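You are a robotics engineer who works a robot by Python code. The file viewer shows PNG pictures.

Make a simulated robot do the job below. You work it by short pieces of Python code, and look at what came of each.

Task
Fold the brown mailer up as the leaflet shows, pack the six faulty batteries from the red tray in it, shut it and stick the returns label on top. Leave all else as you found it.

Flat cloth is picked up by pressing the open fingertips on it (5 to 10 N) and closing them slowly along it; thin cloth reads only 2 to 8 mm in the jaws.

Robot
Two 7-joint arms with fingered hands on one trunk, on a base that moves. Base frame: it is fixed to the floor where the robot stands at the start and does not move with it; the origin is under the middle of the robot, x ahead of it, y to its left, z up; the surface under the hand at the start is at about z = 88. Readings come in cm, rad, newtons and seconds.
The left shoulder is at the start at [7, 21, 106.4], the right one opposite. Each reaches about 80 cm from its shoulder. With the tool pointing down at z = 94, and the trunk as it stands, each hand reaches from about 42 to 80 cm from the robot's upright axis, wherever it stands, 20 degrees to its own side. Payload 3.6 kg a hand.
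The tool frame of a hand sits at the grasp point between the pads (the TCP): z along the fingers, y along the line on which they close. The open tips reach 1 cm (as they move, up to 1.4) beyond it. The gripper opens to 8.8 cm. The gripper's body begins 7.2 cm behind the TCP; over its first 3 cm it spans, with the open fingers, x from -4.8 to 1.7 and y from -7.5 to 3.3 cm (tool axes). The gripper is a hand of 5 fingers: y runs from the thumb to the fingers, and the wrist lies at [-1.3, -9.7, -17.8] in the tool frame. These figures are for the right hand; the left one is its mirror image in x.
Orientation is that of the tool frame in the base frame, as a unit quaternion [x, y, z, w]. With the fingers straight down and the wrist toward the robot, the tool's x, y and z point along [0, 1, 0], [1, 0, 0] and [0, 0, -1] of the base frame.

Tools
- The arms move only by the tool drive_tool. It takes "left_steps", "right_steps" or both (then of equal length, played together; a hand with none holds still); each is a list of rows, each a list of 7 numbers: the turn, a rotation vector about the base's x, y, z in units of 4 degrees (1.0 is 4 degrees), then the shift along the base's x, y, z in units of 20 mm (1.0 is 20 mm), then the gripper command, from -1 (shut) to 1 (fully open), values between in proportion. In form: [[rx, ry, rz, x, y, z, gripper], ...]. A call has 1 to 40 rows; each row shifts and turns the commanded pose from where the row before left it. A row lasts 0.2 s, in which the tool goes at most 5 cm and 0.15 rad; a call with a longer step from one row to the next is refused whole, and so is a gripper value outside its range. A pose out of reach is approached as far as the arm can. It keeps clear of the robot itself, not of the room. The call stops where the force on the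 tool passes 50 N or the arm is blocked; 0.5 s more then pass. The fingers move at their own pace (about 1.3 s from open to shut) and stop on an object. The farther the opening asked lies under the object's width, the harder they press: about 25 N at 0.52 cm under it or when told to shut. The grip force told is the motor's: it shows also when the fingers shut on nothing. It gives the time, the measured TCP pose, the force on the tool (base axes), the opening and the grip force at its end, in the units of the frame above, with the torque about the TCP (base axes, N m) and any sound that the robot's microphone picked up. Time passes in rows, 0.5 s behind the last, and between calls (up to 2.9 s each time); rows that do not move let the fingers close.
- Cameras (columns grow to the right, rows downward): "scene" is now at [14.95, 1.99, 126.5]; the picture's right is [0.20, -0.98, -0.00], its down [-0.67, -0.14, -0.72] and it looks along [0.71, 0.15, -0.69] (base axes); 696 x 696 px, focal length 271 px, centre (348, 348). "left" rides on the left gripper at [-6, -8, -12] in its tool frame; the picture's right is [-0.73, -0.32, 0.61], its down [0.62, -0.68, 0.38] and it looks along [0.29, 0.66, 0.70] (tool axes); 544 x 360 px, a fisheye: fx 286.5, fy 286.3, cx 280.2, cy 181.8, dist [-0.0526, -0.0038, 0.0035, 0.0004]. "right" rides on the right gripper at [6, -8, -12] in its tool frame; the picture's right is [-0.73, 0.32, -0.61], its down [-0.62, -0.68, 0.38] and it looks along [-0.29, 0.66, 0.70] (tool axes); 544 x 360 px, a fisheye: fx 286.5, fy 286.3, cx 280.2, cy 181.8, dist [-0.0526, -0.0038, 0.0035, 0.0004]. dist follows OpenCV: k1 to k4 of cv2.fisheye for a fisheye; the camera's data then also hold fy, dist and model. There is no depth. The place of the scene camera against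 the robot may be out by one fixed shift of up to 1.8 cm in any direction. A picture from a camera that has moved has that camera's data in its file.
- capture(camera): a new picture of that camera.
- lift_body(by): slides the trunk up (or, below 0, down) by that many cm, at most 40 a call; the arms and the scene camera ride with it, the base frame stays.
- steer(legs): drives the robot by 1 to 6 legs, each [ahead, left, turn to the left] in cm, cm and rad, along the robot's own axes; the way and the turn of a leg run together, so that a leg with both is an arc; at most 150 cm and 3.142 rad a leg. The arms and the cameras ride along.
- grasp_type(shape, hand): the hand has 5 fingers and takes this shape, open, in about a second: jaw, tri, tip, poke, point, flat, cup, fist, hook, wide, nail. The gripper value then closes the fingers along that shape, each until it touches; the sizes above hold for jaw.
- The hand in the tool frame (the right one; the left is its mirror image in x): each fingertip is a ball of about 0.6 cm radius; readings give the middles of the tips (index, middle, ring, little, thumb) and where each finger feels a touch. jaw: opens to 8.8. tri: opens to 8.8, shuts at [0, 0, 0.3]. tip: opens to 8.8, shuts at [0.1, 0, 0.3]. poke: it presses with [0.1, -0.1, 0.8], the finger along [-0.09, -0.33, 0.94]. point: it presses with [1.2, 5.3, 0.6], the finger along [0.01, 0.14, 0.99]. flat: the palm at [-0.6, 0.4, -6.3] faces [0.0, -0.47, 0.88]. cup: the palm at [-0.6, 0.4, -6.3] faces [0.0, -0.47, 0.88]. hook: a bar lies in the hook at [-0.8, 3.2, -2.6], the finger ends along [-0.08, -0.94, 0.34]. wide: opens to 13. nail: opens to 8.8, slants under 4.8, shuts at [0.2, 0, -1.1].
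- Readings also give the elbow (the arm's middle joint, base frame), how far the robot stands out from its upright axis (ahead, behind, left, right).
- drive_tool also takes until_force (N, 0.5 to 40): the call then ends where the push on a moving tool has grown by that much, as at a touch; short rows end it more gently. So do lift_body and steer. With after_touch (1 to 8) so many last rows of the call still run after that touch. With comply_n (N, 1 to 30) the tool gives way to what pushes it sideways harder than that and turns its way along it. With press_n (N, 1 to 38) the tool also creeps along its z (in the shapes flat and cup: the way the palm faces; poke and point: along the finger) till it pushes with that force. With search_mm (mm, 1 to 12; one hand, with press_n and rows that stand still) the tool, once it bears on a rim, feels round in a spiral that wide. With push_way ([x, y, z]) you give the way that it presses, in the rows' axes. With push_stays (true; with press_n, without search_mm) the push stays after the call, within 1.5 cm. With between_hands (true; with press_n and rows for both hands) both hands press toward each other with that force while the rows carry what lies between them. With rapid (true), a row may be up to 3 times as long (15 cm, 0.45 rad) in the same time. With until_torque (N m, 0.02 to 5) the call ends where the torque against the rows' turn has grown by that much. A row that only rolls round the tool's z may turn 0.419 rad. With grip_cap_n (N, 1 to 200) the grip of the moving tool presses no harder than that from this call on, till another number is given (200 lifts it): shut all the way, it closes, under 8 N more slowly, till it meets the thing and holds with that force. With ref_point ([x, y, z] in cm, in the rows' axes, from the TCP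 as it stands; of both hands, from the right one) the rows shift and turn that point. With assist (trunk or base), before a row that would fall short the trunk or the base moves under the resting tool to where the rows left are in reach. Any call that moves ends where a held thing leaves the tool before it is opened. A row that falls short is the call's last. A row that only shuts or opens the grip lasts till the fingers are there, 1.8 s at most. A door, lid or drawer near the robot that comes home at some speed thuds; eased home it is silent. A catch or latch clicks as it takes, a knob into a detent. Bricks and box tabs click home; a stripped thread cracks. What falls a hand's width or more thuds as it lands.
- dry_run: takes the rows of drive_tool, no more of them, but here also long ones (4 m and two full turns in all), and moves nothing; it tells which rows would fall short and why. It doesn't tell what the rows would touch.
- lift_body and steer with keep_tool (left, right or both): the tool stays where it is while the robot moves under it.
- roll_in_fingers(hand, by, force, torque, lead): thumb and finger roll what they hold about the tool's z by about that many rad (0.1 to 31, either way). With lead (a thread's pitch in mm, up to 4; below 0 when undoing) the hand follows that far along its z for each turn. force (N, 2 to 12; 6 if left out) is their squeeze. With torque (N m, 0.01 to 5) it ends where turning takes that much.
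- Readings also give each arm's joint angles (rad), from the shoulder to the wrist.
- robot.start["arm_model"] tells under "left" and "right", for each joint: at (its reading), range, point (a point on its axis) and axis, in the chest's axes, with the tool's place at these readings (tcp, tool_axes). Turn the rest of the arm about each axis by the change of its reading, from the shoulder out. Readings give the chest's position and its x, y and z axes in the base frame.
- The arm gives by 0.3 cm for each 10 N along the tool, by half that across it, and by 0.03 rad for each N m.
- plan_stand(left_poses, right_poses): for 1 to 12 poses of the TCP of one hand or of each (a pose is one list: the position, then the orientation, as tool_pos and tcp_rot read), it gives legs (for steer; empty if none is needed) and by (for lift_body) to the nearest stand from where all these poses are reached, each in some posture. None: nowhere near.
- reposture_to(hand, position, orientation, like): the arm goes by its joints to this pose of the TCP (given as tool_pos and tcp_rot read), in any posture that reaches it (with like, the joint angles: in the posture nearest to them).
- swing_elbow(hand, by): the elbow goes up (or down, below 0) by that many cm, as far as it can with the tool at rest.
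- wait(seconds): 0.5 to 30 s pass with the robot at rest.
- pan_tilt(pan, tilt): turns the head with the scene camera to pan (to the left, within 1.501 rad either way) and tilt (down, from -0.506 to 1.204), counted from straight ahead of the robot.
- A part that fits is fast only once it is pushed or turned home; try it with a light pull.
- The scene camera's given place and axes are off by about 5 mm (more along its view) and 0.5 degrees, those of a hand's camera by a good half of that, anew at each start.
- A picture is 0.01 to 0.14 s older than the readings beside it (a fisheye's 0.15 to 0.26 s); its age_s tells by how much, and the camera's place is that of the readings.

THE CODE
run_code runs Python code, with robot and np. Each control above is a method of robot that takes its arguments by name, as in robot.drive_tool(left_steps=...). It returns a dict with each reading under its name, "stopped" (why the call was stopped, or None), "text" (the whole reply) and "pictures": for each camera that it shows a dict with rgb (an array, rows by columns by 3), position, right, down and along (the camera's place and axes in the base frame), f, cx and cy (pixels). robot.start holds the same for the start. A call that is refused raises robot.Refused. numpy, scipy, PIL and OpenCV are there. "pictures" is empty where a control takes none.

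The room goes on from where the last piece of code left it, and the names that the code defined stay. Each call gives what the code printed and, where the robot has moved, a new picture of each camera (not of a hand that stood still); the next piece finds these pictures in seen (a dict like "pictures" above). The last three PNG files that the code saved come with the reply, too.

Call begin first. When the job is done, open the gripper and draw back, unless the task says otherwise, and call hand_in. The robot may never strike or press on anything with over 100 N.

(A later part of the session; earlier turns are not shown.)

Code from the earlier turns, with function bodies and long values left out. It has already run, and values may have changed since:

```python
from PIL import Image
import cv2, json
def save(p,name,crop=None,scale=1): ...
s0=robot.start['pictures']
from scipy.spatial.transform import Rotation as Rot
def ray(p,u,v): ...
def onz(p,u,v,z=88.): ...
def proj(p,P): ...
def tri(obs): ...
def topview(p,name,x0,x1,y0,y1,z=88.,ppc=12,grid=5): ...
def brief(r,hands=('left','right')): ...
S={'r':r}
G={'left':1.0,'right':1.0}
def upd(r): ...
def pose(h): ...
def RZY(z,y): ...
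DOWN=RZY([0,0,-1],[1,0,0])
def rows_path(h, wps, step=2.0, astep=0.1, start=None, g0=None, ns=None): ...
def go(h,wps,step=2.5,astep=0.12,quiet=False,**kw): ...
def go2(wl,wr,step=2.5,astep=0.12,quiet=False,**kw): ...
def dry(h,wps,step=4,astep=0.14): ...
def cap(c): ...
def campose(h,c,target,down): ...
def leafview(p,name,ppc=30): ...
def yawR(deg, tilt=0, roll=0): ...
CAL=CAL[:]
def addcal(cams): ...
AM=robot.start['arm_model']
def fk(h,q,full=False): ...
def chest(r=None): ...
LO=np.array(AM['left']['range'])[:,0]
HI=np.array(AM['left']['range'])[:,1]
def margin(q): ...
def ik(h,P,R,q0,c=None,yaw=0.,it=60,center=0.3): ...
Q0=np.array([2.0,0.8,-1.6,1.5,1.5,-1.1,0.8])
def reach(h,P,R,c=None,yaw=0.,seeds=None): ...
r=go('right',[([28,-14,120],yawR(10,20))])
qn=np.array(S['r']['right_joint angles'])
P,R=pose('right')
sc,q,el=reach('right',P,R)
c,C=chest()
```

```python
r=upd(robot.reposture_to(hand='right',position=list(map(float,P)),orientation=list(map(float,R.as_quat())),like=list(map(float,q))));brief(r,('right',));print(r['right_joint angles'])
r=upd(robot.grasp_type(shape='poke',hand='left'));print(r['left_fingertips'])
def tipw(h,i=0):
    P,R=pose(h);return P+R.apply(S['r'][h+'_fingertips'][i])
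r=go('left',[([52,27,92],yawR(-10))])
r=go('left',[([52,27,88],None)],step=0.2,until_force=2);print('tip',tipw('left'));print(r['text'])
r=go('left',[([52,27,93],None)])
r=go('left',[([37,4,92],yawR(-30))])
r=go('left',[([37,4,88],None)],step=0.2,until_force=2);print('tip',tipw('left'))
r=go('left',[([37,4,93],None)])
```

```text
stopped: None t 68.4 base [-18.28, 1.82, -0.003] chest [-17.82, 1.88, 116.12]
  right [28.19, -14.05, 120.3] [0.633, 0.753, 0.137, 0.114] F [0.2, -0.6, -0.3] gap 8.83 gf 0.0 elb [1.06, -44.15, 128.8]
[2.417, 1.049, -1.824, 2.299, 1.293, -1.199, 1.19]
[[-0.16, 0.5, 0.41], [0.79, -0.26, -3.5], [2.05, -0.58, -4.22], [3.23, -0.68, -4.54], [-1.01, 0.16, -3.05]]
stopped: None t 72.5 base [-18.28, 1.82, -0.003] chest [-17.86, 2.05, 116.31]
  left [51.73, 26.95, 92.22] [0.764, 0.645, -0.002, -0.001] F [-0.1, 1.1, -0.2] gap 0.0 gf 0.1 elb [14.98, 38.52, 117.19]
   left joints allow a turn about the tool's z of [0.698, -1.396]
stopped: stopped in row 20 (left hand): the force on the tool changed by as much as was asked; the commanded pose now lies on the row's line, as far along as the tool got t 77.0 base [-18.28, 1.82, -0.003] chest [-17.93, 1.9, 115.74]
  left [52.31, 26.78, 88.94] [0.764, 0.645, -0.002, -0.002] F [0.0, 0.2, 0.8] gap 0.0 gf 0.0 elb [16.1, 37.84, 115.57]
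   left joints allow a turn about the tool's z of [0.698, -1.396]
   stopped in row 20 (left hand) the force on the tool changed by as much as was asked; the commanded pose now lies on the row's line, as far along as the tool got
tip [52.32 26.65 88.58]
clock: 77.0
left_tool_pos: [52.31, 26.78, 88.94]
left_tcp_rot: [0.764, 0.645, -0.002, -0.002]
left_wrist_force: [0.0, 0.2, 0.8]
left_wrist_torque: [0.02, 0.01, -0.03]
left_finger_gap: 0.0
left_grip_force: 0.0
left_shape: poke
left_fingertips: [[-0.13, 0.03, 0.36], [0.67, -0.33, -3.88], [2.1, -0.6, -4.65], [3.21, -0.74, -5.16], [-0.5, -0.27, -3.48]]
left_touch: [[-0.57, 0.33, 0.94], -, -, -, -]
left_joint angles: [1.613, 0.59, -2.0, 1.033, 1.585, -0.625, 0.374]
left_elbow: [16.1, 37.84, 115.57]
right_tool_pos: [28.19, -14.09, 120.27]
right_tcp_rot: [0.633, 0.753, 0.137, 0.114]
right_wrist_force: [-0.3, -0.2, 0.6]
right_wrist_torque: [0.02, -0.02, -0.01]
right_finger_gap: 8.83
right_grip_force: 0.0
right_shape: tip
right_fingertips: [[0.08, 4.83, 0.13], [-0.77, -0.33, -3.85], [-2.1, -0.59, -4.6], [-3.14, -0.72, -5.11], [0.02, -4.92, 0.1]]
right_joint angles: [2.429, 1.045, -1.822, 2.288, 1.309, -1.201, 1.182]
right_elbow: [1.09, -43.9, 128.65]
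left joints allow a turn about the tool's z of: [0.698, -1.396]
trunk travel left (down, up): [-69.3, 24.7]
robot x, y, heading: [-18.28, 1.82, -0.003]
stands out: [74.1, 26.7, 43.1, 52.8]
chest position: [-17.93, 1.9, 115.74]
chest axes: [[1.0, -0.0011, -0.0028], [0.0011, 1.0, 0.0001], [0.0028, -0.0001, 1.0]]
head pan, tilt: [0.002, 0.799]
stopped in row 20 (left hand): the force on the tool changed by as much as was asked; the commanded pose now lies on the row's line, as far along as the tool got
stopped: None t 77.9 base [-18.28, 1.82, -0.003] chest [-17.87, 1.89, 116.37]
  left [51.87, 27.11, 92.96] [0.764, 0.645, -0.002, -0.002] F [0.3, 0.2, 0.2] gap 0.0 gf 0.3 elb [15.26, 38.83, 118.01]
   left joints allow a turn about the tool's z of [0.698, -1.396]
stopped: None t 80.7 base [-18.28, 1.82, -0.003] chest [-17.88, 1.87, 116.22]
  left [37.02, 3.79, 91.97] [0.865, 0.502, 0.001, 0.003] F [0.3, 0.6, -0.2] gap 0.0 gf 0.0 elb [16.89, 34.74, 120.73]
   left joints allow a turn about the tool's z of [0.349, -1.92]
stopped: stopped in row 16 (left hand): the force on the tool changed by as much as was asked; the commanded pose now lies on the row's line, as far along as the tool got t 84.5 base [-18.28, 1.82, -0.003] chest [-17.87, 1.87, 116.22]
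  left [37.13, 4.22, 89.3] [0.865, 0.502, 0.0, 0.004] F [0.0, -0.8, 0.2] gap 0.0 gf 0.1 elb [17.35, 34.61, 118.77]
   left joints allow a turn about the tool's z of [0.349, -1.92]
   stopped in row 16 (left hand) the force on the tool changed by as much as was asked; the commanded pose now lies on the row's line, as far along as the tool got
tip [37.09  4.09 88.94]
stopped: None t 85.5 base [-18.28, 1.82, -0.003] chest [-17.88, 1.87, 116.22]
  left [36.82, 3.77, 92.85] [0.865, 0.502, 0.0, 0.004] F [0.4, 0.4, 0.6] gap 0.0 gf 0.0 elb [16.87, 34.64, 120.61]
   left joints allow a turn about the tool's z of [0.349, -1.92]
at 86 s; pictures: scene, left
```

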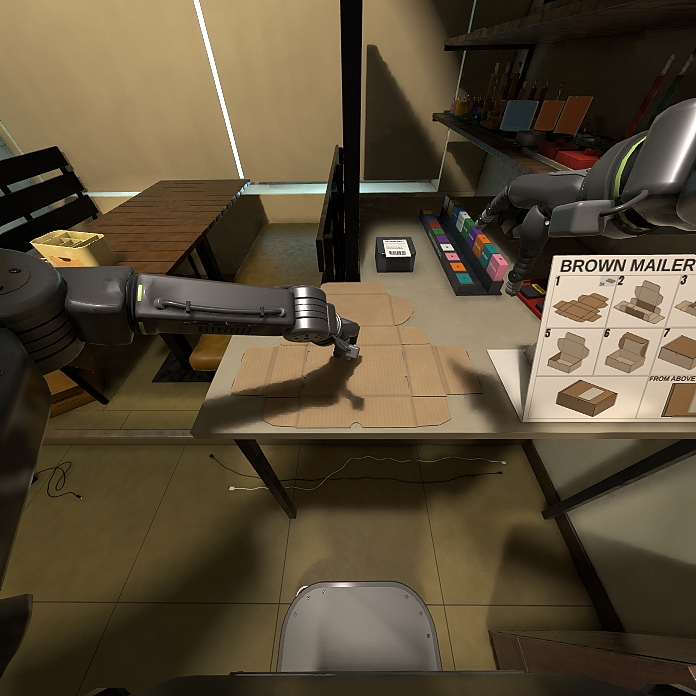

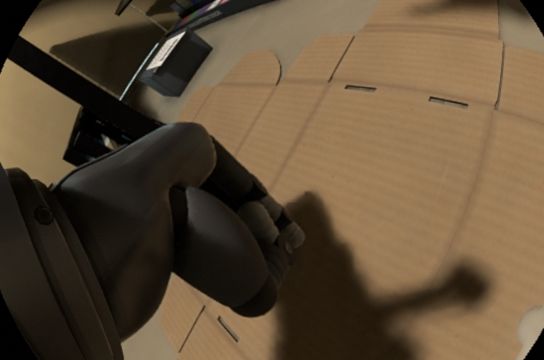

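```python
from scipy.optimize import least_squares
def rect(p,x0,x1,y0,y1,z,ppc):
    xs=np.arange(x1,x0,-1/ppc);ys=np.arange(y1,y0,-1/ppc)
    X,Y=np.meshgrid(xs,ys,indexing='ij')
    uv=proj(p,np.stack([X.ravel(),Y.ravel(),np.full(X.size,z)],1)).reshape(*X.shape,2).astype(np.float32)
    return cv2.remap(np.ascontiguousarray(p['rgb']),uv[...,0],uv[...,1],cv2.INTER_CUBIC)
def hp(im):
    g=np.log(im.astype(np.float32).mean(2)+10)
    return np.clip(cv2.GaussianBlur(g,(0,0),1.8)-cv2.GaussianBlur(g,(0,0),6),-0.08,0.08)
ppc=10;X1,Y1=82,40
ref=hp(rect(s0['scene'],12,X1,-40,Y1,88.3,ppc))
feat=[(22.5,0.3),(29,11.8),(29,-11.4),(44,11.8),(44,-11.4),(51.3,11.3),(51.3,-10.8),(66,10.8),(66,-10.3),(33,11.5),(33,-11),(41,11.5),(41,-11),(29.5,26.6),(29.5,-26.3),(43.3,26.6),(43.3,-26.6),(44,18.8),(44,-18.6),(29,19),(29,-18.8),(23,18),(23,-17.8)]
OBS=[]
for ci,(cn,p,rr) in enumerate(CAL):
    raw=rect(p,12,X1,-40,Y1,88.3,ppc);im=hp(raw)
    # coarse shift
    T=ref[int((X1-68)*ppc):int((X1-21)*ppc),int((Y1-28)*ppc):int((Y1+28)*ppc)]
    r0,c0=int((X1-68)*ppc),int((Y1-28)*ppc);m=30
    msk=(raw.mean(2)>60).astype(np.float32);msk=cv2.erode(msk,np.ones((9,9)))
    res=cv2.matchTemplate((im*msk)[r0-m:r0+T.shape[0]+m,c0-m:c0+T.shape[1]+m],T,cv2.TM_CCORR)
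    dr,dc=np.array(np.unravel_index(res.argmax(),res.shape))-m
    n=0
    for fi,(x,y) in enumerate(feat):
        r0,c0=int(round((X1-x)*ppc)),int(round((Y1-y)*ppc));w=22;m=12
        T=ref[r0-w:r0+w+1,c0-w:c0+w+1]
        sl=(slice(r0+dr-w-m,r0+dr+w+m+1),slice(c0+dc-w-m,c0+dc+w+m+1))
        if msk[sl].mean()<0.9: continue
        res=cv2.matchTemplate(im[sl],T,cv2.TM_CCOEFF_NORMED)
        a,b=np.unravel_index(res.argmax(),res.shape)
        if res.max()<0.6 or a in(0,2*m) or b in (0,2*m): continue
        Pw=[X1-(r0+dr+a-m)/ppc,Y1-(c0+dc+b-m)/ppc,88.3]
        OBS.append((ci,fi,proj(p,Pw)[0]));n+=1
    print(ci,cn,n,(-dr/ppc,-dc/ppc),end=' | ')
def fix(cn,p,th):
    M=np.stack([p['right'],p['down'],p['along']],1)
    o={'scene':0,'left':6,'right':12}[cn]
    q=dict(p);M2=M@Rot.from_rotvec(th[o:o+3]).as_matrix()
    q['position']=p['position']+M@th[o+3:o+6]+(th[18:21] if cn=='scene' else 0)
    q['right'],q['down'],q['along']=M2.T
    return q
def resid(v):
    th=v[:21];F=v[21:].reshape(-1,2);out=[]
    ps=[fix(cn,p,th) for cn,p,_ in CAL]
    for ci,fi,uv in OBS: out+=list((onz(ps[ci],*uv,88.3)[:2]-F[fi])/0.15)
    pri=np.r_[[0.009]*3,[0.5]*3,[0.005]*3,[0.3]*3,[0.005]*3,[0.3]*3,[1.2]*3]
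    return np.r_[out,th/pri,((F-np.array(feat))/5).ravel()]
v0=np.r_[np.zeros(21),np.array(feat).ravel()]
sol=least_squares(resid,v0,loss='soft_l1',max_nfev=15)
TH=sol.x[:21];print();print(np.round(TH,3).tolist());rs=resid(sol.x)[:2*len(OBS)].reshape(-1,2)*0.15
for ci in range(len(CAL)):
    k=[i for i,o in enumerate(OBS) if o[0]==ci]
    if k: print(ci,CAL[ci][0],rs[k].mean(0),rs[k].std(0))
topview(fix('scene',s0['scene'],TH),'a.png',18,76,-28,32,z=88.3,ppc=22)
```

```text
0 scene 10 (np.float64(0.0), np.float64(0.0)) | 1 left 4 (np.float64(0.3), np.float64(1.7)) | 2 right 6 (np.float64(0.6), np.float64(2.0)) | 3 scene 8 (np.float64(-0.9), np.float64(0.4)) | 4 scene 8 (np.float64(-1.4), np.float64(0.3)) | 5 scene 14 (np.float64(-0.1), np.float64(0.2)) | 6 left 14 (np.float64(0.5), np.float64(1.8)) | 7 right 14 (np.float64(0.9), np.float64(1.7)) | 8 scene 12 (np.float64(-0.1), np.float64(-0.2)) | 9 scene 14 (np.float64(0.6), np.float64(0.2)) | 10 scene 12 (np.float64(-0.7), np.float64(0.3)) | 11 scene 13 (np.float64(-0.1), np.float64(0.4)) | 12 scene 13 (np.float64(-0.1), np.float64(0.1)) | 13 left 12 (np.float64(0.5), np.float64(1.9)) | 14 right 15 (np.float64(0.9), np.float64(1.8)) | 15 left 4 (np.float64(0.1), np.float64(1.3)) | 16 right 5 (np.float64(0.8), np.float64(1.7)) | 17 left 3 (np.float64(0.3), np.float64(1.4)) | 18 right 4 (np.float64(0.5), np.float64(1.8)) | 19 left 2 (np.float64(0.3), np.float64(1.9)) | 20 right 4 (np.float64(0.6), np.float64(1.7)) | 
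[-0.003, -0.004, 0.013, -0.233, -0.196, 0.108, -0.0, 0.018, -0.009, 0.603, -0.681, -0.01, 0.008, 0.001, -0.001, 0.965, 1.847, -0.416, 0.242, -0.392, 0.011]
0 scene [-0.02 -0.04] [0.02 0.03]
1 left [ 0.05 -0.05] [0.08 0.07]
2 right [-0.3   0.19] [0.13 0.15]
3 scene [-0.03 -0.03] [0.04 0.06]
4 scene [ 0.01 -0.01] [0.05 0.06]
5 scene [0.   0.01] [0.06 0.03]
6 left [ 0.15 -0.04] [0.06 0.12]
7 right [-0.05  0.06] [0.11 0.13]
8 scene [ 0.01 -0.  ] [0.06 0.04]
9 scene [ 0.01 -0.01] [0.04 0.03]
10 scene [ 0.01 -0.02] [0.03 0.04]
11 scene [-0.    0.01] [0.04 0.05]
12 scene [-0.02  0.02] [0.04 0.04]
13 left [-0.13  0.17] [0.08 0.1 ]
14 right [ 0.12 -0.03] [0.05 0.1 ]
15 left [-0.12 -0.14] [0.24 0.02]
16 right [-0.04 -0.01] [0.13 0.08]
17 left [-0.29 -0.05] [0.13 0.01]
18 right [ 0.09 -0.21] [0.05 0.05]
19 left [0.06 0.57] [0.06 0.18]
20 right [ 0.16 -0.3 ] [0.05 0.05]
at 86 s; pictures: a.png
```

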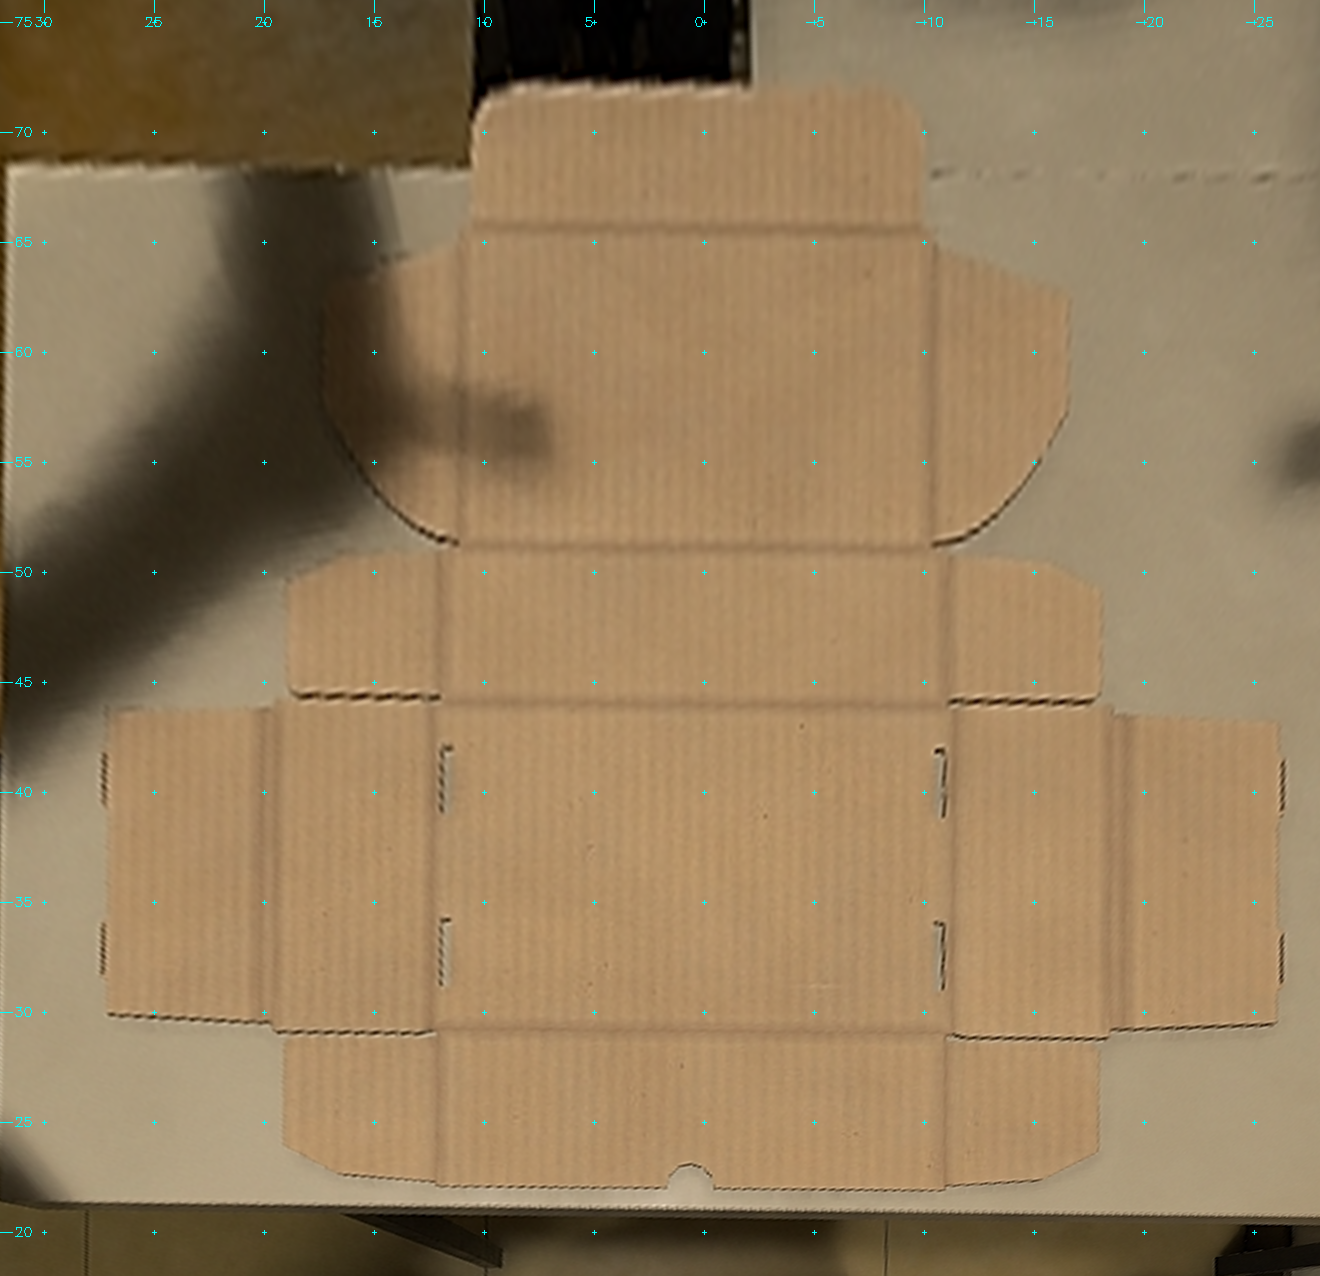

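```python
def resid(v):
    th=v[:21];F=v[21:].reshape(-1,2);out=[]
    ps=[fix(cn,p,th) for cn,p,_ in CAL]
    for ci,fi,uv in OBS: out+=list((onz(ps[ci],*uv,88.3)[:2]-F[fi])/(0.15 if CAL[ci][0]=='scene' else 0.3))
    pri=np.r_[[0.009]*3,[0.5]*3,[0.004]*3,[0.2]*3,[0.004]*3,[0.2]*3,[1.5]*3]
    return np.r_[out,th/pri,((F-np.array(feat))/50).ravel()]
sol=least_squares(resid,v0,max_nfev=15)
TH=sol.x[:21];print(np.round(TH,3).tolist());rs=resid(sol.x)[:2*len(OBS)].reshape(-1,2)
for ci in range(len(CAL)):
    k=[i for i,o in enumerate(OBS) if o[0]==ci];s=(0.15 if CAL[ci][0]=='scene' else 0.3)
    if k: print(ci,CAL[ci][0],rs[k].mean(0)*s,rs[k].std(0)*s)
def cap(c): return fix(c,robot.capture(camera=c)['pictures'][c],TH)
topview(fix('scene',s0['scene'],TH),'a.png',18,76,-28,32,z=88.3,ppc=22)
```

```text
[-0.003, -0.003, 0.014, -0.211, -0.183, 0.088, -0.002, 0.002, -0.004, -0.014, -0.12, 0.24, 0.001, -0.0, -0.003, 0.033, 0.162, -0.189, 0.768, 1.187, -0.058]
0 scene [-0.   -0.03] [0.03 0.02]
1 left [-0.12 -0.07] [0.09 0.04]
2 right [-0.03  0.17] [0.06 0.08]
3 scene [-0.02 -0.01] [0.04 0.05]
4 scene [ 0.01 -0.01] [0.05 0.05]
5 scene [-0.02  0.01] [0.06 0.03]
6 left [0.06 0.02] [0.11 0.07]
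7 right [ 0.02 -0.06] [0.05 0.08]
8 scene [0.01 0.02] [0.05 0.04]
9 scene [ 0.02 -0.01] [0.03 0.03]
10 scene [ 0.01 -0.02] [0.03 0.03]
11 scene [0. 0.] [0.04 0.03]
12 scene [-0.02  0.02] [0.04 0.04]
13 left [-0.01  0.1 ] [0.05 0.08]
14 right [ 0.01 -0.  ] [0.08 0.1 ]
15 left [-0.26 -0.25] [0.06 0.04]
16 right [0.11 0.02] [0.05 0.08]
17 left [-0.03 -0.34] [0.21 0.08]
18 right [-0.09  0.02] [0.04 0.04]
19 left [0.17 0.34] [0.01 0.13]
20 right [ 0.01 -0.07] [0.04 0.04]
at 86 s; pictures: a.png
```

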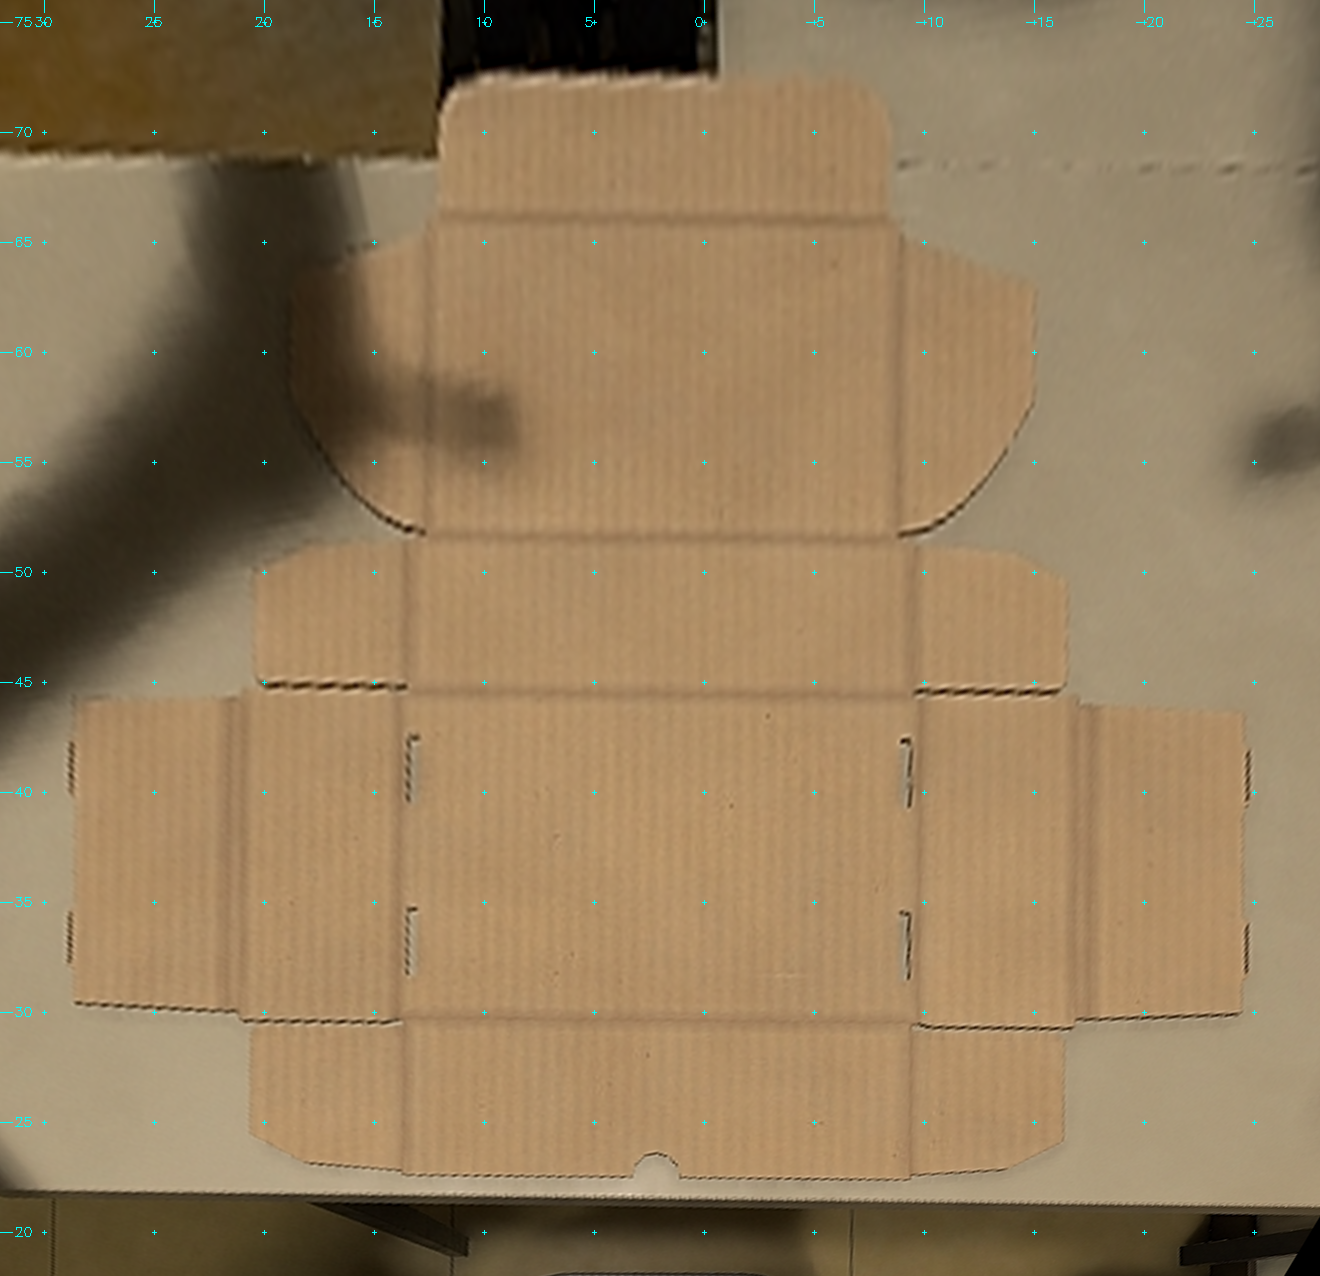

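```python
CMD={h:pose(h) for h in ('left','right')}
def sync(hs=('left','right')):
    for h in hs: CMD[h]=pose(h)
def rows_path(h,wps,step=2.0,astep=0.1,start=None,g0=None,ns=None):
    P,R=start if start is not None else CMD[h]
    g=G[h] if g0 is None else g0
    rows=[];cnt=[]
    for i,w in enumerate(wps):
        P1=P if w[0] is None else np.array(w[0],float);R1=R if w[1] is None else w[1]
        g1=g if len(w)<3 or w[2] is None else w[2]
        d=P1-P;rv=(R1*R.inv()).as_rotvec()
        n=max(1,int(np.ceil(max(np.linalg.norm(d)/step,np.linalg.norm(rv)/astep)-1e-6)))
        if ns is not None: n=ns[i]
        for k in range(n):
            rows.append([float(v) for v in list(rv/n/np.radians(4))+list(d/n/2.0)+[g1]])
        cnt.append(n);P,R,g=P1,R1,g1
    return rows,cnt
def short(r): return bool(r['stopped']) or any('out of reach' in k for k in r.keys())
def adv(h,rows):
    P,R=CMD[h]
    for w in rows:
        P=P+2*np.array(w[3:6]);R=Rot.from_rotvec(np.radians(4)*np.array(w[:3]))*R
    CMD[h]=(P,R)
def brief(r,hands=('left','right')):
    if r.get('stopped'): print('STOPPED:',r['stopped'])
    for h in hands:
        P,R=pose(h);e=P-CMD[h][0]
        print(' ',h[0].upper(),P,'err',e,'%.2f'%(R*CMD[h][1].inv()).magnitude(),'F',r[h+'_wrist_force'],'gap',r[h+'_finger_gap'],'gf',r[h+'_grip_force'],'mg %.2f'%margin(np.array(r[h+'_joint angles'])),('touch',r[h+'_touch']) if h+'_touch' in r else '')
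    known=('clock','stopped','text','pictures','robot x, y, heading','chest position','chest axes','head pan, tilt','stands out','trunk travel left (down, up)')
    for k,v in r.items():
        if k in known or k.startswith('left_') or k.startswith('right_') or 'allow a turn' in k or k.startswith('stopped in'): continue
        print('   *',k,v)
def play(rowsd,quiet=False,**kw):
    n=len(next(iter(rowsd.values())))
    for i in range(0,n,40):
        r=upd(robot.drive_tool(**{h+'_steps':v[i:i+40] for h,v in rowsd.items()},**kw))
        for h,v in rowsd.items(): G[h]=v[i:i+40][-1][6]
        if short(r) or 'press_n' in kw or 'comply_n' in kw: sync(rowsd.keys())
        else:
            for h,v in rowsd.items(): adv(h,v[i:i+40])
        if short(r): break
    if not quiet or short(r): brief(r,rowsd.keys())
    return r
def go(h,wps,step=2.5,astep=0.12,quiet=False,**kw):
    return play({h:rows_path(h,wps,step,astep)[0]},quiet,**kw)
def go2(wl,wr,step=2.5,astep=0.12,quiet=False,**kw):
    _,cl=rows_path('left',wl,step,astep);_,cr=rows_path('right',wr,step,astep)
    ns=[max(a,b) for a,b in zip(cl,cr)]
    return play({'left':rows_path('left',wl,ns=ns)[0],'right':rows_path('right',wr,ns=ns)[0]},quiet,**kw)
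def still(h,n=2,g=None,**kw):
    return play({h:[[0,0,0,0,0,0,G[h] if g is None else g]]*n},**kw)
def shape(h,s):
    r=upd(robot.grasp_type(shape=s,hand=h));G[h]=1.0;return r
def gv(gap): return float(np.clip(2*gap/8.8-1,-1,1))
# ---- blank model; box frame: origin base centre on the board's mid plane, u to the back, v to the left
BOX={'x':37.09,'y':2.07,'yaw':-0.55,'z':88.15}
ANG=dict(F=0,B=0,FL=0,FR=0,BL=0,BR=0,L=0,R=0,L1=0,R1=0,L2=0,R2=0,lid=0,WL=0,WR=0,T=0)
def hinge(p,a,deg):
    M=np.eye(4);Rm=Rot.from_rotvec(np.radians(deg)*np.array(a,float)).as_matrix();M[:3,:3]=Rm;M[:3,3]=np.array(p)-Rm@np.array(p);return M
D2=7.425;W2=11.75
def frames(A=None,Bx=None):
    A={**ANG,**(A or {})};Bx={**BOX,**(Bx or {})}
    M=np.eye(4);M[:3,:3]=Rot.from_euler('z',Bx['yaw'],degrees=True).as_matrix();M[:3,3]=[Bx['x'],Bx['y'],Bx['z']]
    T={'base':M}
    T['F']=M@hinge([-D2,0,0],[0,1,0],A['F']);T['B']=M@hinge([D2,0,0],[0,-1,0],A['B'])
    T['lid']=T['B']@hinge([D2+7.05,0,0],[0,-1,0],A['lid']);T['T']=T['lid']@hinge([D2+21.55,0,0],[0,-1,0],A['T'])
    for s,n in ((1,'L'),(-1,'R')):
        T['F'+n]=T['F']@hinge([0,s*11.52,0],[s,0,0],A['F'+n]);T['B'+n]=T['B']@hinge([0,s*11.52,0],[s,0,0],A['B'+n])
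        T[n]=M@hinge([0,s*W2,0],[s,0,0],A[n]);T[n+'1']=T[n]@hinge([0,s*18.85,0],[s,0,0],A[n+'1']);T[n+'2']=T[n+'1']@hinge([0,s*19.6,0],[s,0,0],A[n+'2'])
        T['W'+n]=T['lid']@hinge([0,s*10.77,0],[s,0,0],A['W'+n])
    return T
POLY={'base':[(-D2,-W2),(D2,-W2),(D2,W2),(-D2,W2)],'F':[(-D2,-11.52),(-14.58,-11.52),(-14.58,-1.05),(-13.55,0),(-14.58,1.05),(-14.58,11.52),(-D2,11.52)],
'B':[(D2,-11.52),(14.475,-11.52),(14.475,11.52),(D2,11.52)],'lid':[(14.475,-10.77),(28.975,-10.77),(28.975,10.77),(14.475,10.77)],
'T':[(28.975,-10.3),(34,-10.3),(35.35,-8.8),(35.35,8.8),(34,10.3),(28.975,10.3)]}
for s,n in ((1,'L'),(-1,'R')):
    POLY['F'+n]=[(u,s*v) for u,v in [(-7.65,11.52),(-7.75,18.55),(-12.8,18.55),(-14.1,16),(-14.4,11.52)]]
    POLY['B'+n]=[(u,s*v) for u,v in [(7.65,11.52),(7.75,18.55),(12.8,18.55),(14.1,16),(14.4,11.52)]]
    POLY[n]=[(u,s*v) for u,v in [(-7.5,W2),(7.5,W2),(7.5,18.85),(-7.5,18.85)]]
    POLY[n+'1']=[(u,s*v) for u,v in [(-7.2,18.85),(7.2,18.85),(7.2,19.6),(-7.2,19.6)]]
    POLY[n+'2']=[(u,s*v) for u,v in [(-7.2,19.6),(7.2,19.6),(6.85,26.5),(-6.85,26.5)]]
    POLY['W'+n]=[(u,s*v) for u,v in [(14.7,10.77),(15.3,12.7),(17.5,15),(20.7,17),(26.1,17),(28.4,10.77)]]
def bp(name,u,v,w=0.,A=None,Bx=None): return (frames(A,Bx)[name]@np.array([u,v,w,1.]))[:3]
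def overlay(p,name=None,A=None,Bx=None,scale=3,crop=None,only=None,gamma=0.8,pad=25,draw=True,w=0.15):
    T=frames(A,Bx);lines=[]
    for k,pl in POLY.items():
        if only and k not in only: continue
        pl=np.array(pl+[pl[0]]);pts=np.vstack([np.linspace(a,b,6) for a,b in zip(pl[:-1],pl[1:])])
        Pw=(T[k]@np.c_[pts,np.full(len(pts),w),np.ones(len(pts))].T).T[:,:3];lines.append(proj(p,Pw))
    H,W=p['rgb'].shape[:2]
    if crop is None:
        if p.get('model')=='fisheye': crop=(0,0,W,H)
        else:
            al=np.vstack(lines);crop=(int(max(0,al[:,0].min()-pad)),int(max(0,al[:,1].min()-pad)),int(min(W,al[:,0].max()+pad)),int(min(H,al[:,1].max()+pad)))
    im=Image.fromarray(p['rgb']).crop(crop);im=np.array(im.resize((int(im.width*scale),int(im.height*scale)),Image.LANCZOS))
    im=np.ascontiguousarray((255*(im/255.)**gamma).astype(np.uint8))
    if draw:
        for l in lines: cv2.polylines(im,[np.round(((l+0.5-np.array(crop[:2]))*scale-0.5)*8).astype(np.int32)],False,(0,255,255),1,cv2.LINE_AA,3)
    if name: Image.fromarray(im).save(name);print(name,'crop',crop,'scale',scale)
    return im
go('left',[([37,22,104],yawR(-30))])
shape('right','nail')
go('right',[([28,-4,104],yawR(60))])
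for gp in (8.8,6,4.8,4,3,2,1,0):
    r=still('right',3,gv(gp),quiet=True);print(gp,r['right_finger_gap'],r['right_fingertips'][0],r['right_fingertips'][4])
    if gp==4: pa=cap('scene');pb=cap('left')
u,v=proj(pa,pose('right')[0]+np.array([0,-2,4]))[0].astype(int);save(pa,'b.png',(u-70,v-70,u+70,v+70),6);save(pb,'c.png',None,2)
still('right',3,gv(4));overlay(cap('scene'),'a.png',scale=4);
```

```text
L [ 37.15  22.21 104.18] err [0.15 0.21 0.18] 0.00 F [0.0, -0.1, -0.2] gap 0.0 gf 0.1 mg 0.55 
  R [ 27.86  -3.83 104.14] err [-0.14  0.17  0.14] 0.00 F [-0.5, -0.6, -1.0] gap 8.83 gf 0.0 mg 0.46 
8.8 8.83 [0.08, 4.83, 0.13] [0.02, -4.92, 0.1]
6 5.97 [-0.06, 3.58, -0.42] [0.0, -3.59, -0.42]
4.8 4.79 [0.0, 3.0, -1.16] [0.1, -3.05, -1.15]
4 4.08 [0.03, 2.65, -0.95] [0.08, -2.63, -1.21]
3 3.0 [0.04, 2.02, -0.99] [0.14, -2.18, -1.27]
2 1.97 [0.2, 1.66, -1.05] [0.27, -1.59, -1.2]
1 0.93 [0.26, 1.05, -0.99] [0.18, -1.13, -1.24]
0 0.0 [0.35, 0.47, -1.07] [0.13, -0.37, -1.17]
  R [ 27.87  -3.83 104.14] err [-0.13  0.17  0.14] 0.00 F [0.4, -0.5, 0.0] gap 3.98 gf 0.1 mg 0.46 
a.png crop (205, 256, 507, 452) scale 4
at 102 s; pictures: scene, right, left, b.png, c.png, a.png
```

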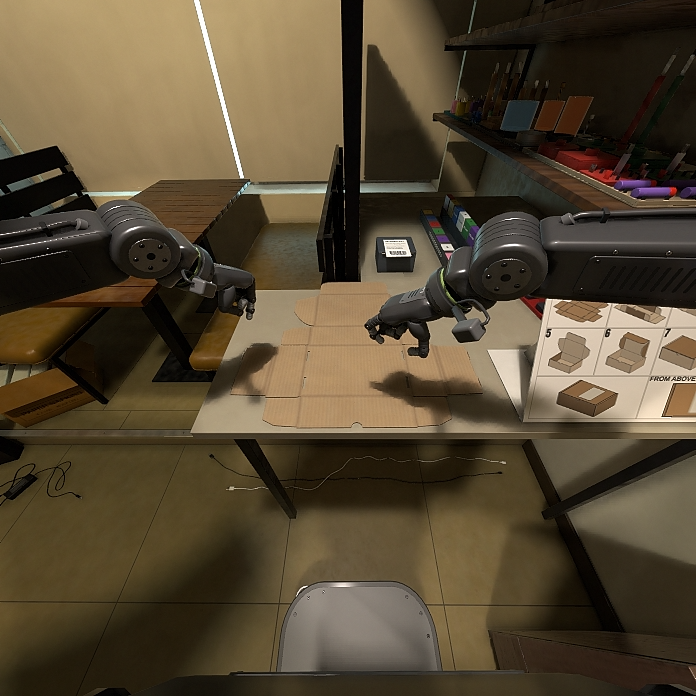

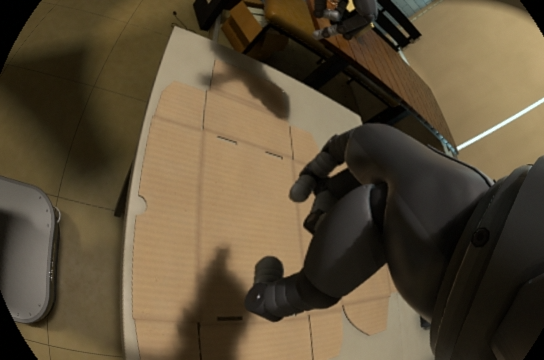

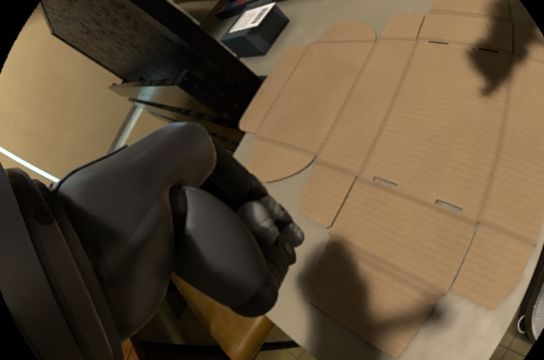

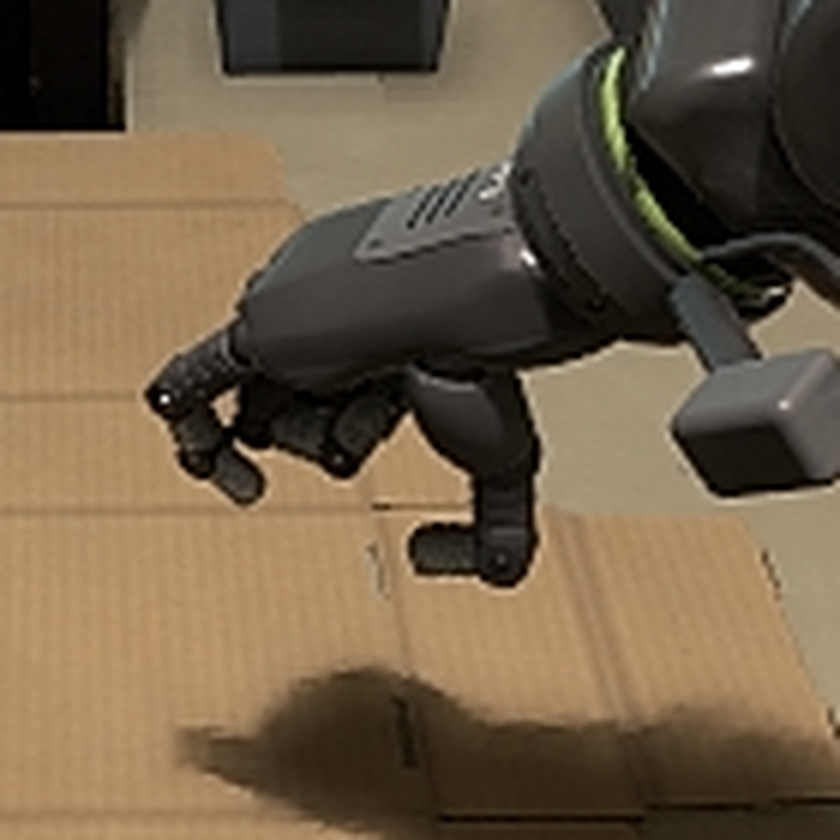

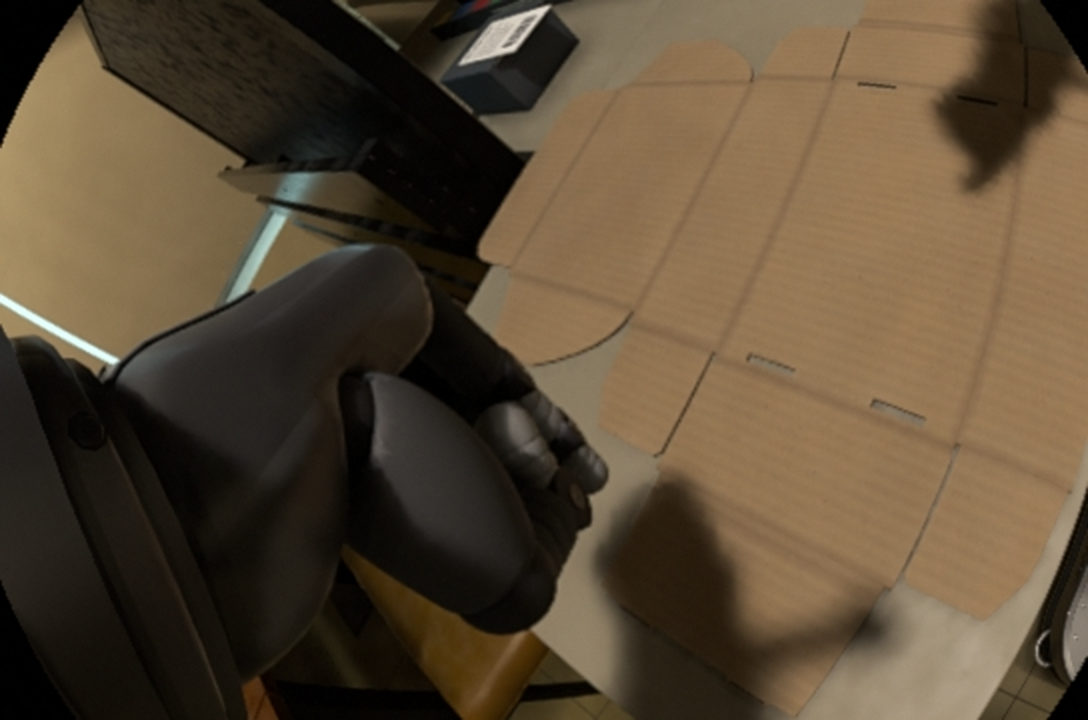

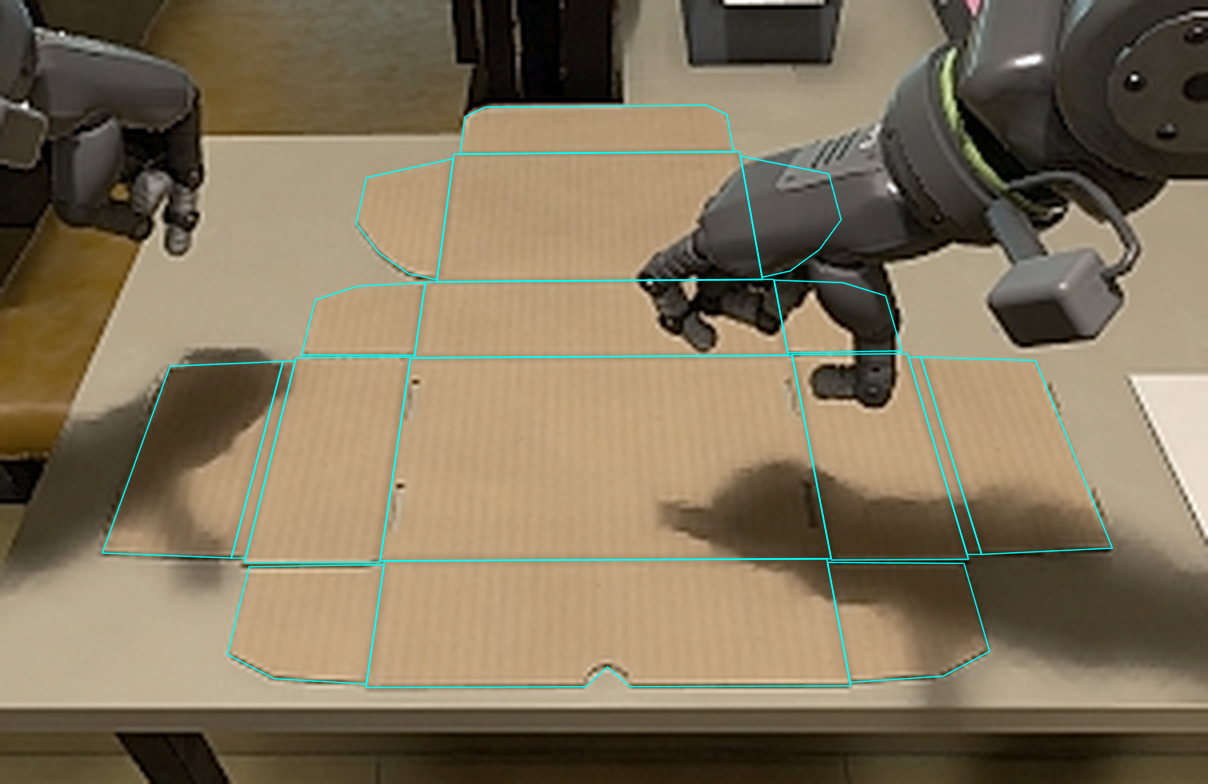

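```python
def tipl(h,i): return np.array(S['r'][h+'_fingertips'][i],float)
def at(tl,Pw,R): return np.array(Pw,float)-R.apply(tl)
def hold(h,xy,R,n=8,z=88.3,up=None):
    tl=np.array([0,0,0.4])
    go(h,[(at(tl,[xy[0],xy[1],up or z+4],R),R)],quiet=True)
    go(h,[(at(tl,[xy[0],xy[1],z+1.1],R),R)],quiet=True)
    return still(h,4,press_n=n,push_stays=True,push_way=[0,0,-1])
Rr=yawR(10,12)
th=tipl('right',4)
go('right',[(at(th,[20.3,-3,96],Rr),Rr)])
hold('left',(37,9),yawR(-55))
go('right',[(at(th,[20.6,-3,89.2],Rr),Rr)],step=1.5)
go('right',[(at(th,[20.9,-3,88.62],Rr),Rr)],step=0.3)
print(tipw('right',4),tipw('right',0))
upd(robot.pan_tilt(pan=0,tilt=0.8))
overlay(cap('right'),'b.png',scale=2);overlay(cap('scene'),'a.png',scale=4,draw=False);
```

```text
R [23.04 -2.4  95.66] err [-0.01  0.2   0.29] 0.01 F [0.6, -0.3, -0.6] gap 4.04 gf 0.1 mg -0.01 
  L [37.23  8.95 89.  ] err [0. 0. 0.] 0.00 F [2.1, -2.0, 11.4] gap 0.0 gf 0.0 mg 0.57 ('touch', [[-0.54, 0.12, 0.94], None, None, None, None])
  R [23.34 -2.56 88.72] err [-0.01  0.04  0.15] 0.00 F [-0.7, -0.8, -0.1] gap 4.04 gf 0.0 mg 0.04 
  R [23.59 -2.47 88.15] err [-0.06  0.13  0.16] 0.00 F [0.1, -0.4, -0.2] gap 4.04 gf 0.0 mg 0.05 
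[20.84 -2.86 88.78] [25.85 -1.95 89.65]
b.png crop (0, 0, 544, 360) scale 2
a.png crop (204, 256, 507, 452) scale 4
at 113 s; pictures: scene, right, left, b.png, a.png
```

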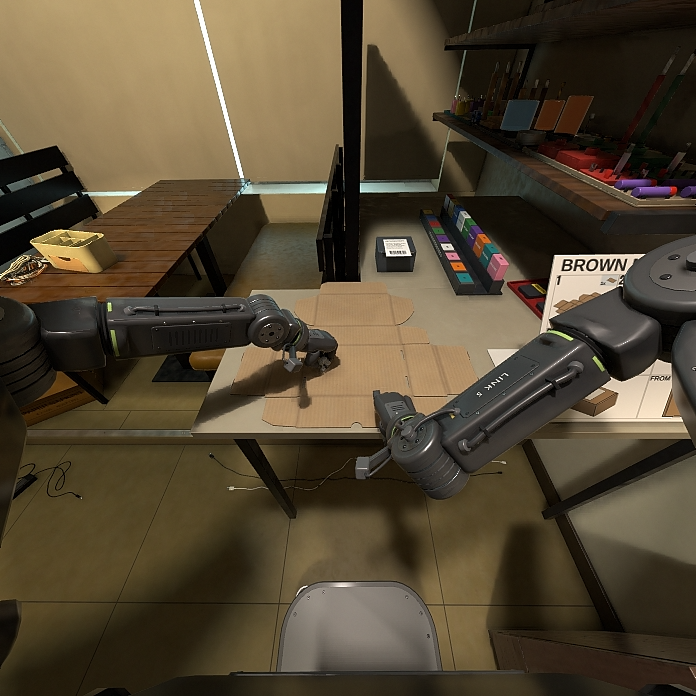

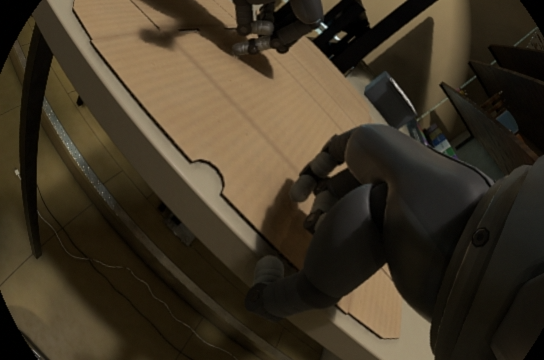

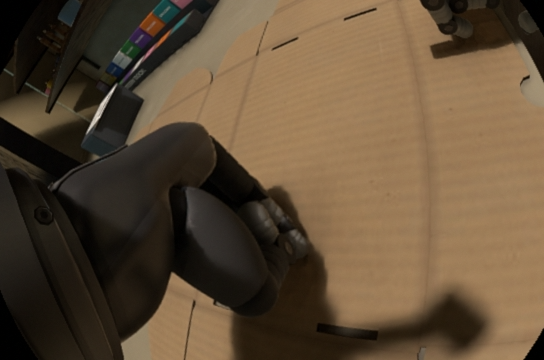

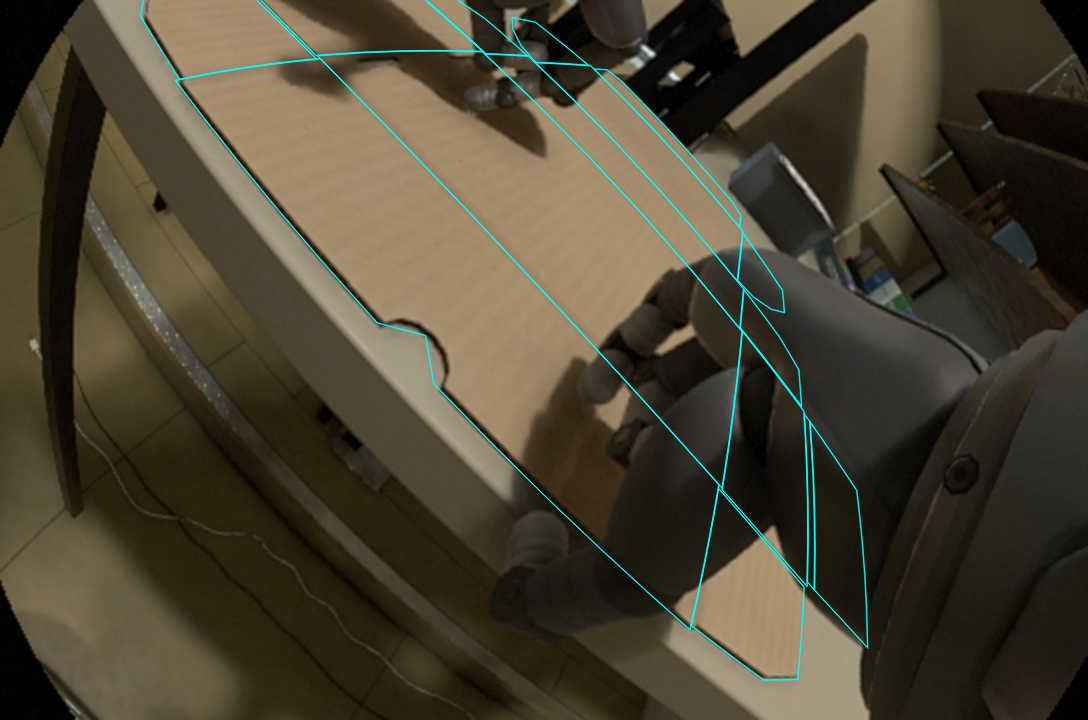

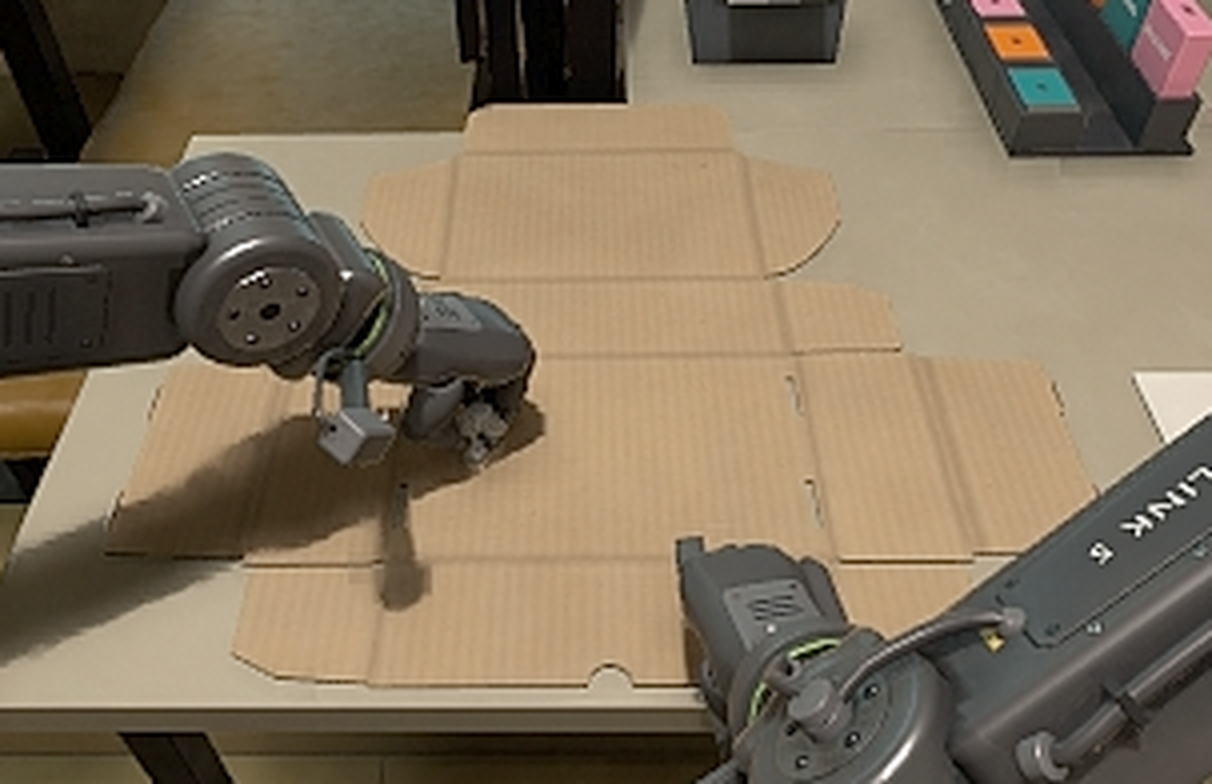

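```python
def rel(h,d,step=0.3,**kw): return go(h,[(CMD[h][0]+np.array(d,float),None)],step=step,**kw)
def zoom(c,name,Pw,half=70,scale=6,gamma=0.6):
    p=cap(c);u,v=proj(p,Pw)[0].astype(int)
    return overlay(p,name,scale=scale,crop=(u-half,v-half,u+half,v+half),draw=False,gamma=gamma)
rel('right',[0.6,0,0]);rel('right',[0,0,-0.6],step=0.1,until_force=1.5);print(tipw('right',4))
a=zoom('right',None,tipw('right',4))
rel('right',[1.0,0,0],step=0.1,until_force=3);print(tipw('right',4))
b=zoom('right',None,tipw('right',4))
Image.fromarray(np.hstack([a,b])).save('a.png')
```

```text
R [24.15 -2.35 88.11] err [-0.1   0.25  0.12] 0.00 F [0.9, -0.2, 0.5] gap 4.04 gf 0.1 mg 0.07 
STOPPED: stopped in row 5 (right hand): the force on the tool changed by as much as was asked; the commanded pose now lies on the row's line, as far along as the tool got
  R [23.99 -2.5  88.05] err [0. 0. 0.] 0.00 F [0.7, 0.4, 1.3] gap 3.98 gf 0.0 mg 0.07 ('touch', [None, None, None, None, [-0.31, -2.38, -0.46]])
[21.15 -3.1  88.54]
STOPPED: stopped in row 3 (right hand): the force on the tool changed by as much as was asked; the commanded pose now lies on the row's line, as far along as the tool got
  R [24.31 -2.39 88.  ] err [0. 0. 0.] 0.00 F [0.6, 0.2, 1.1] gap 4.03 gf 0.2 mg 0.07 ('touch', [None, None, None, None, [-0.28, -2.64, -0.49]])
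[21.47 -2.99 88.49]
at 116 s; pictures: scene, right, a.png
```

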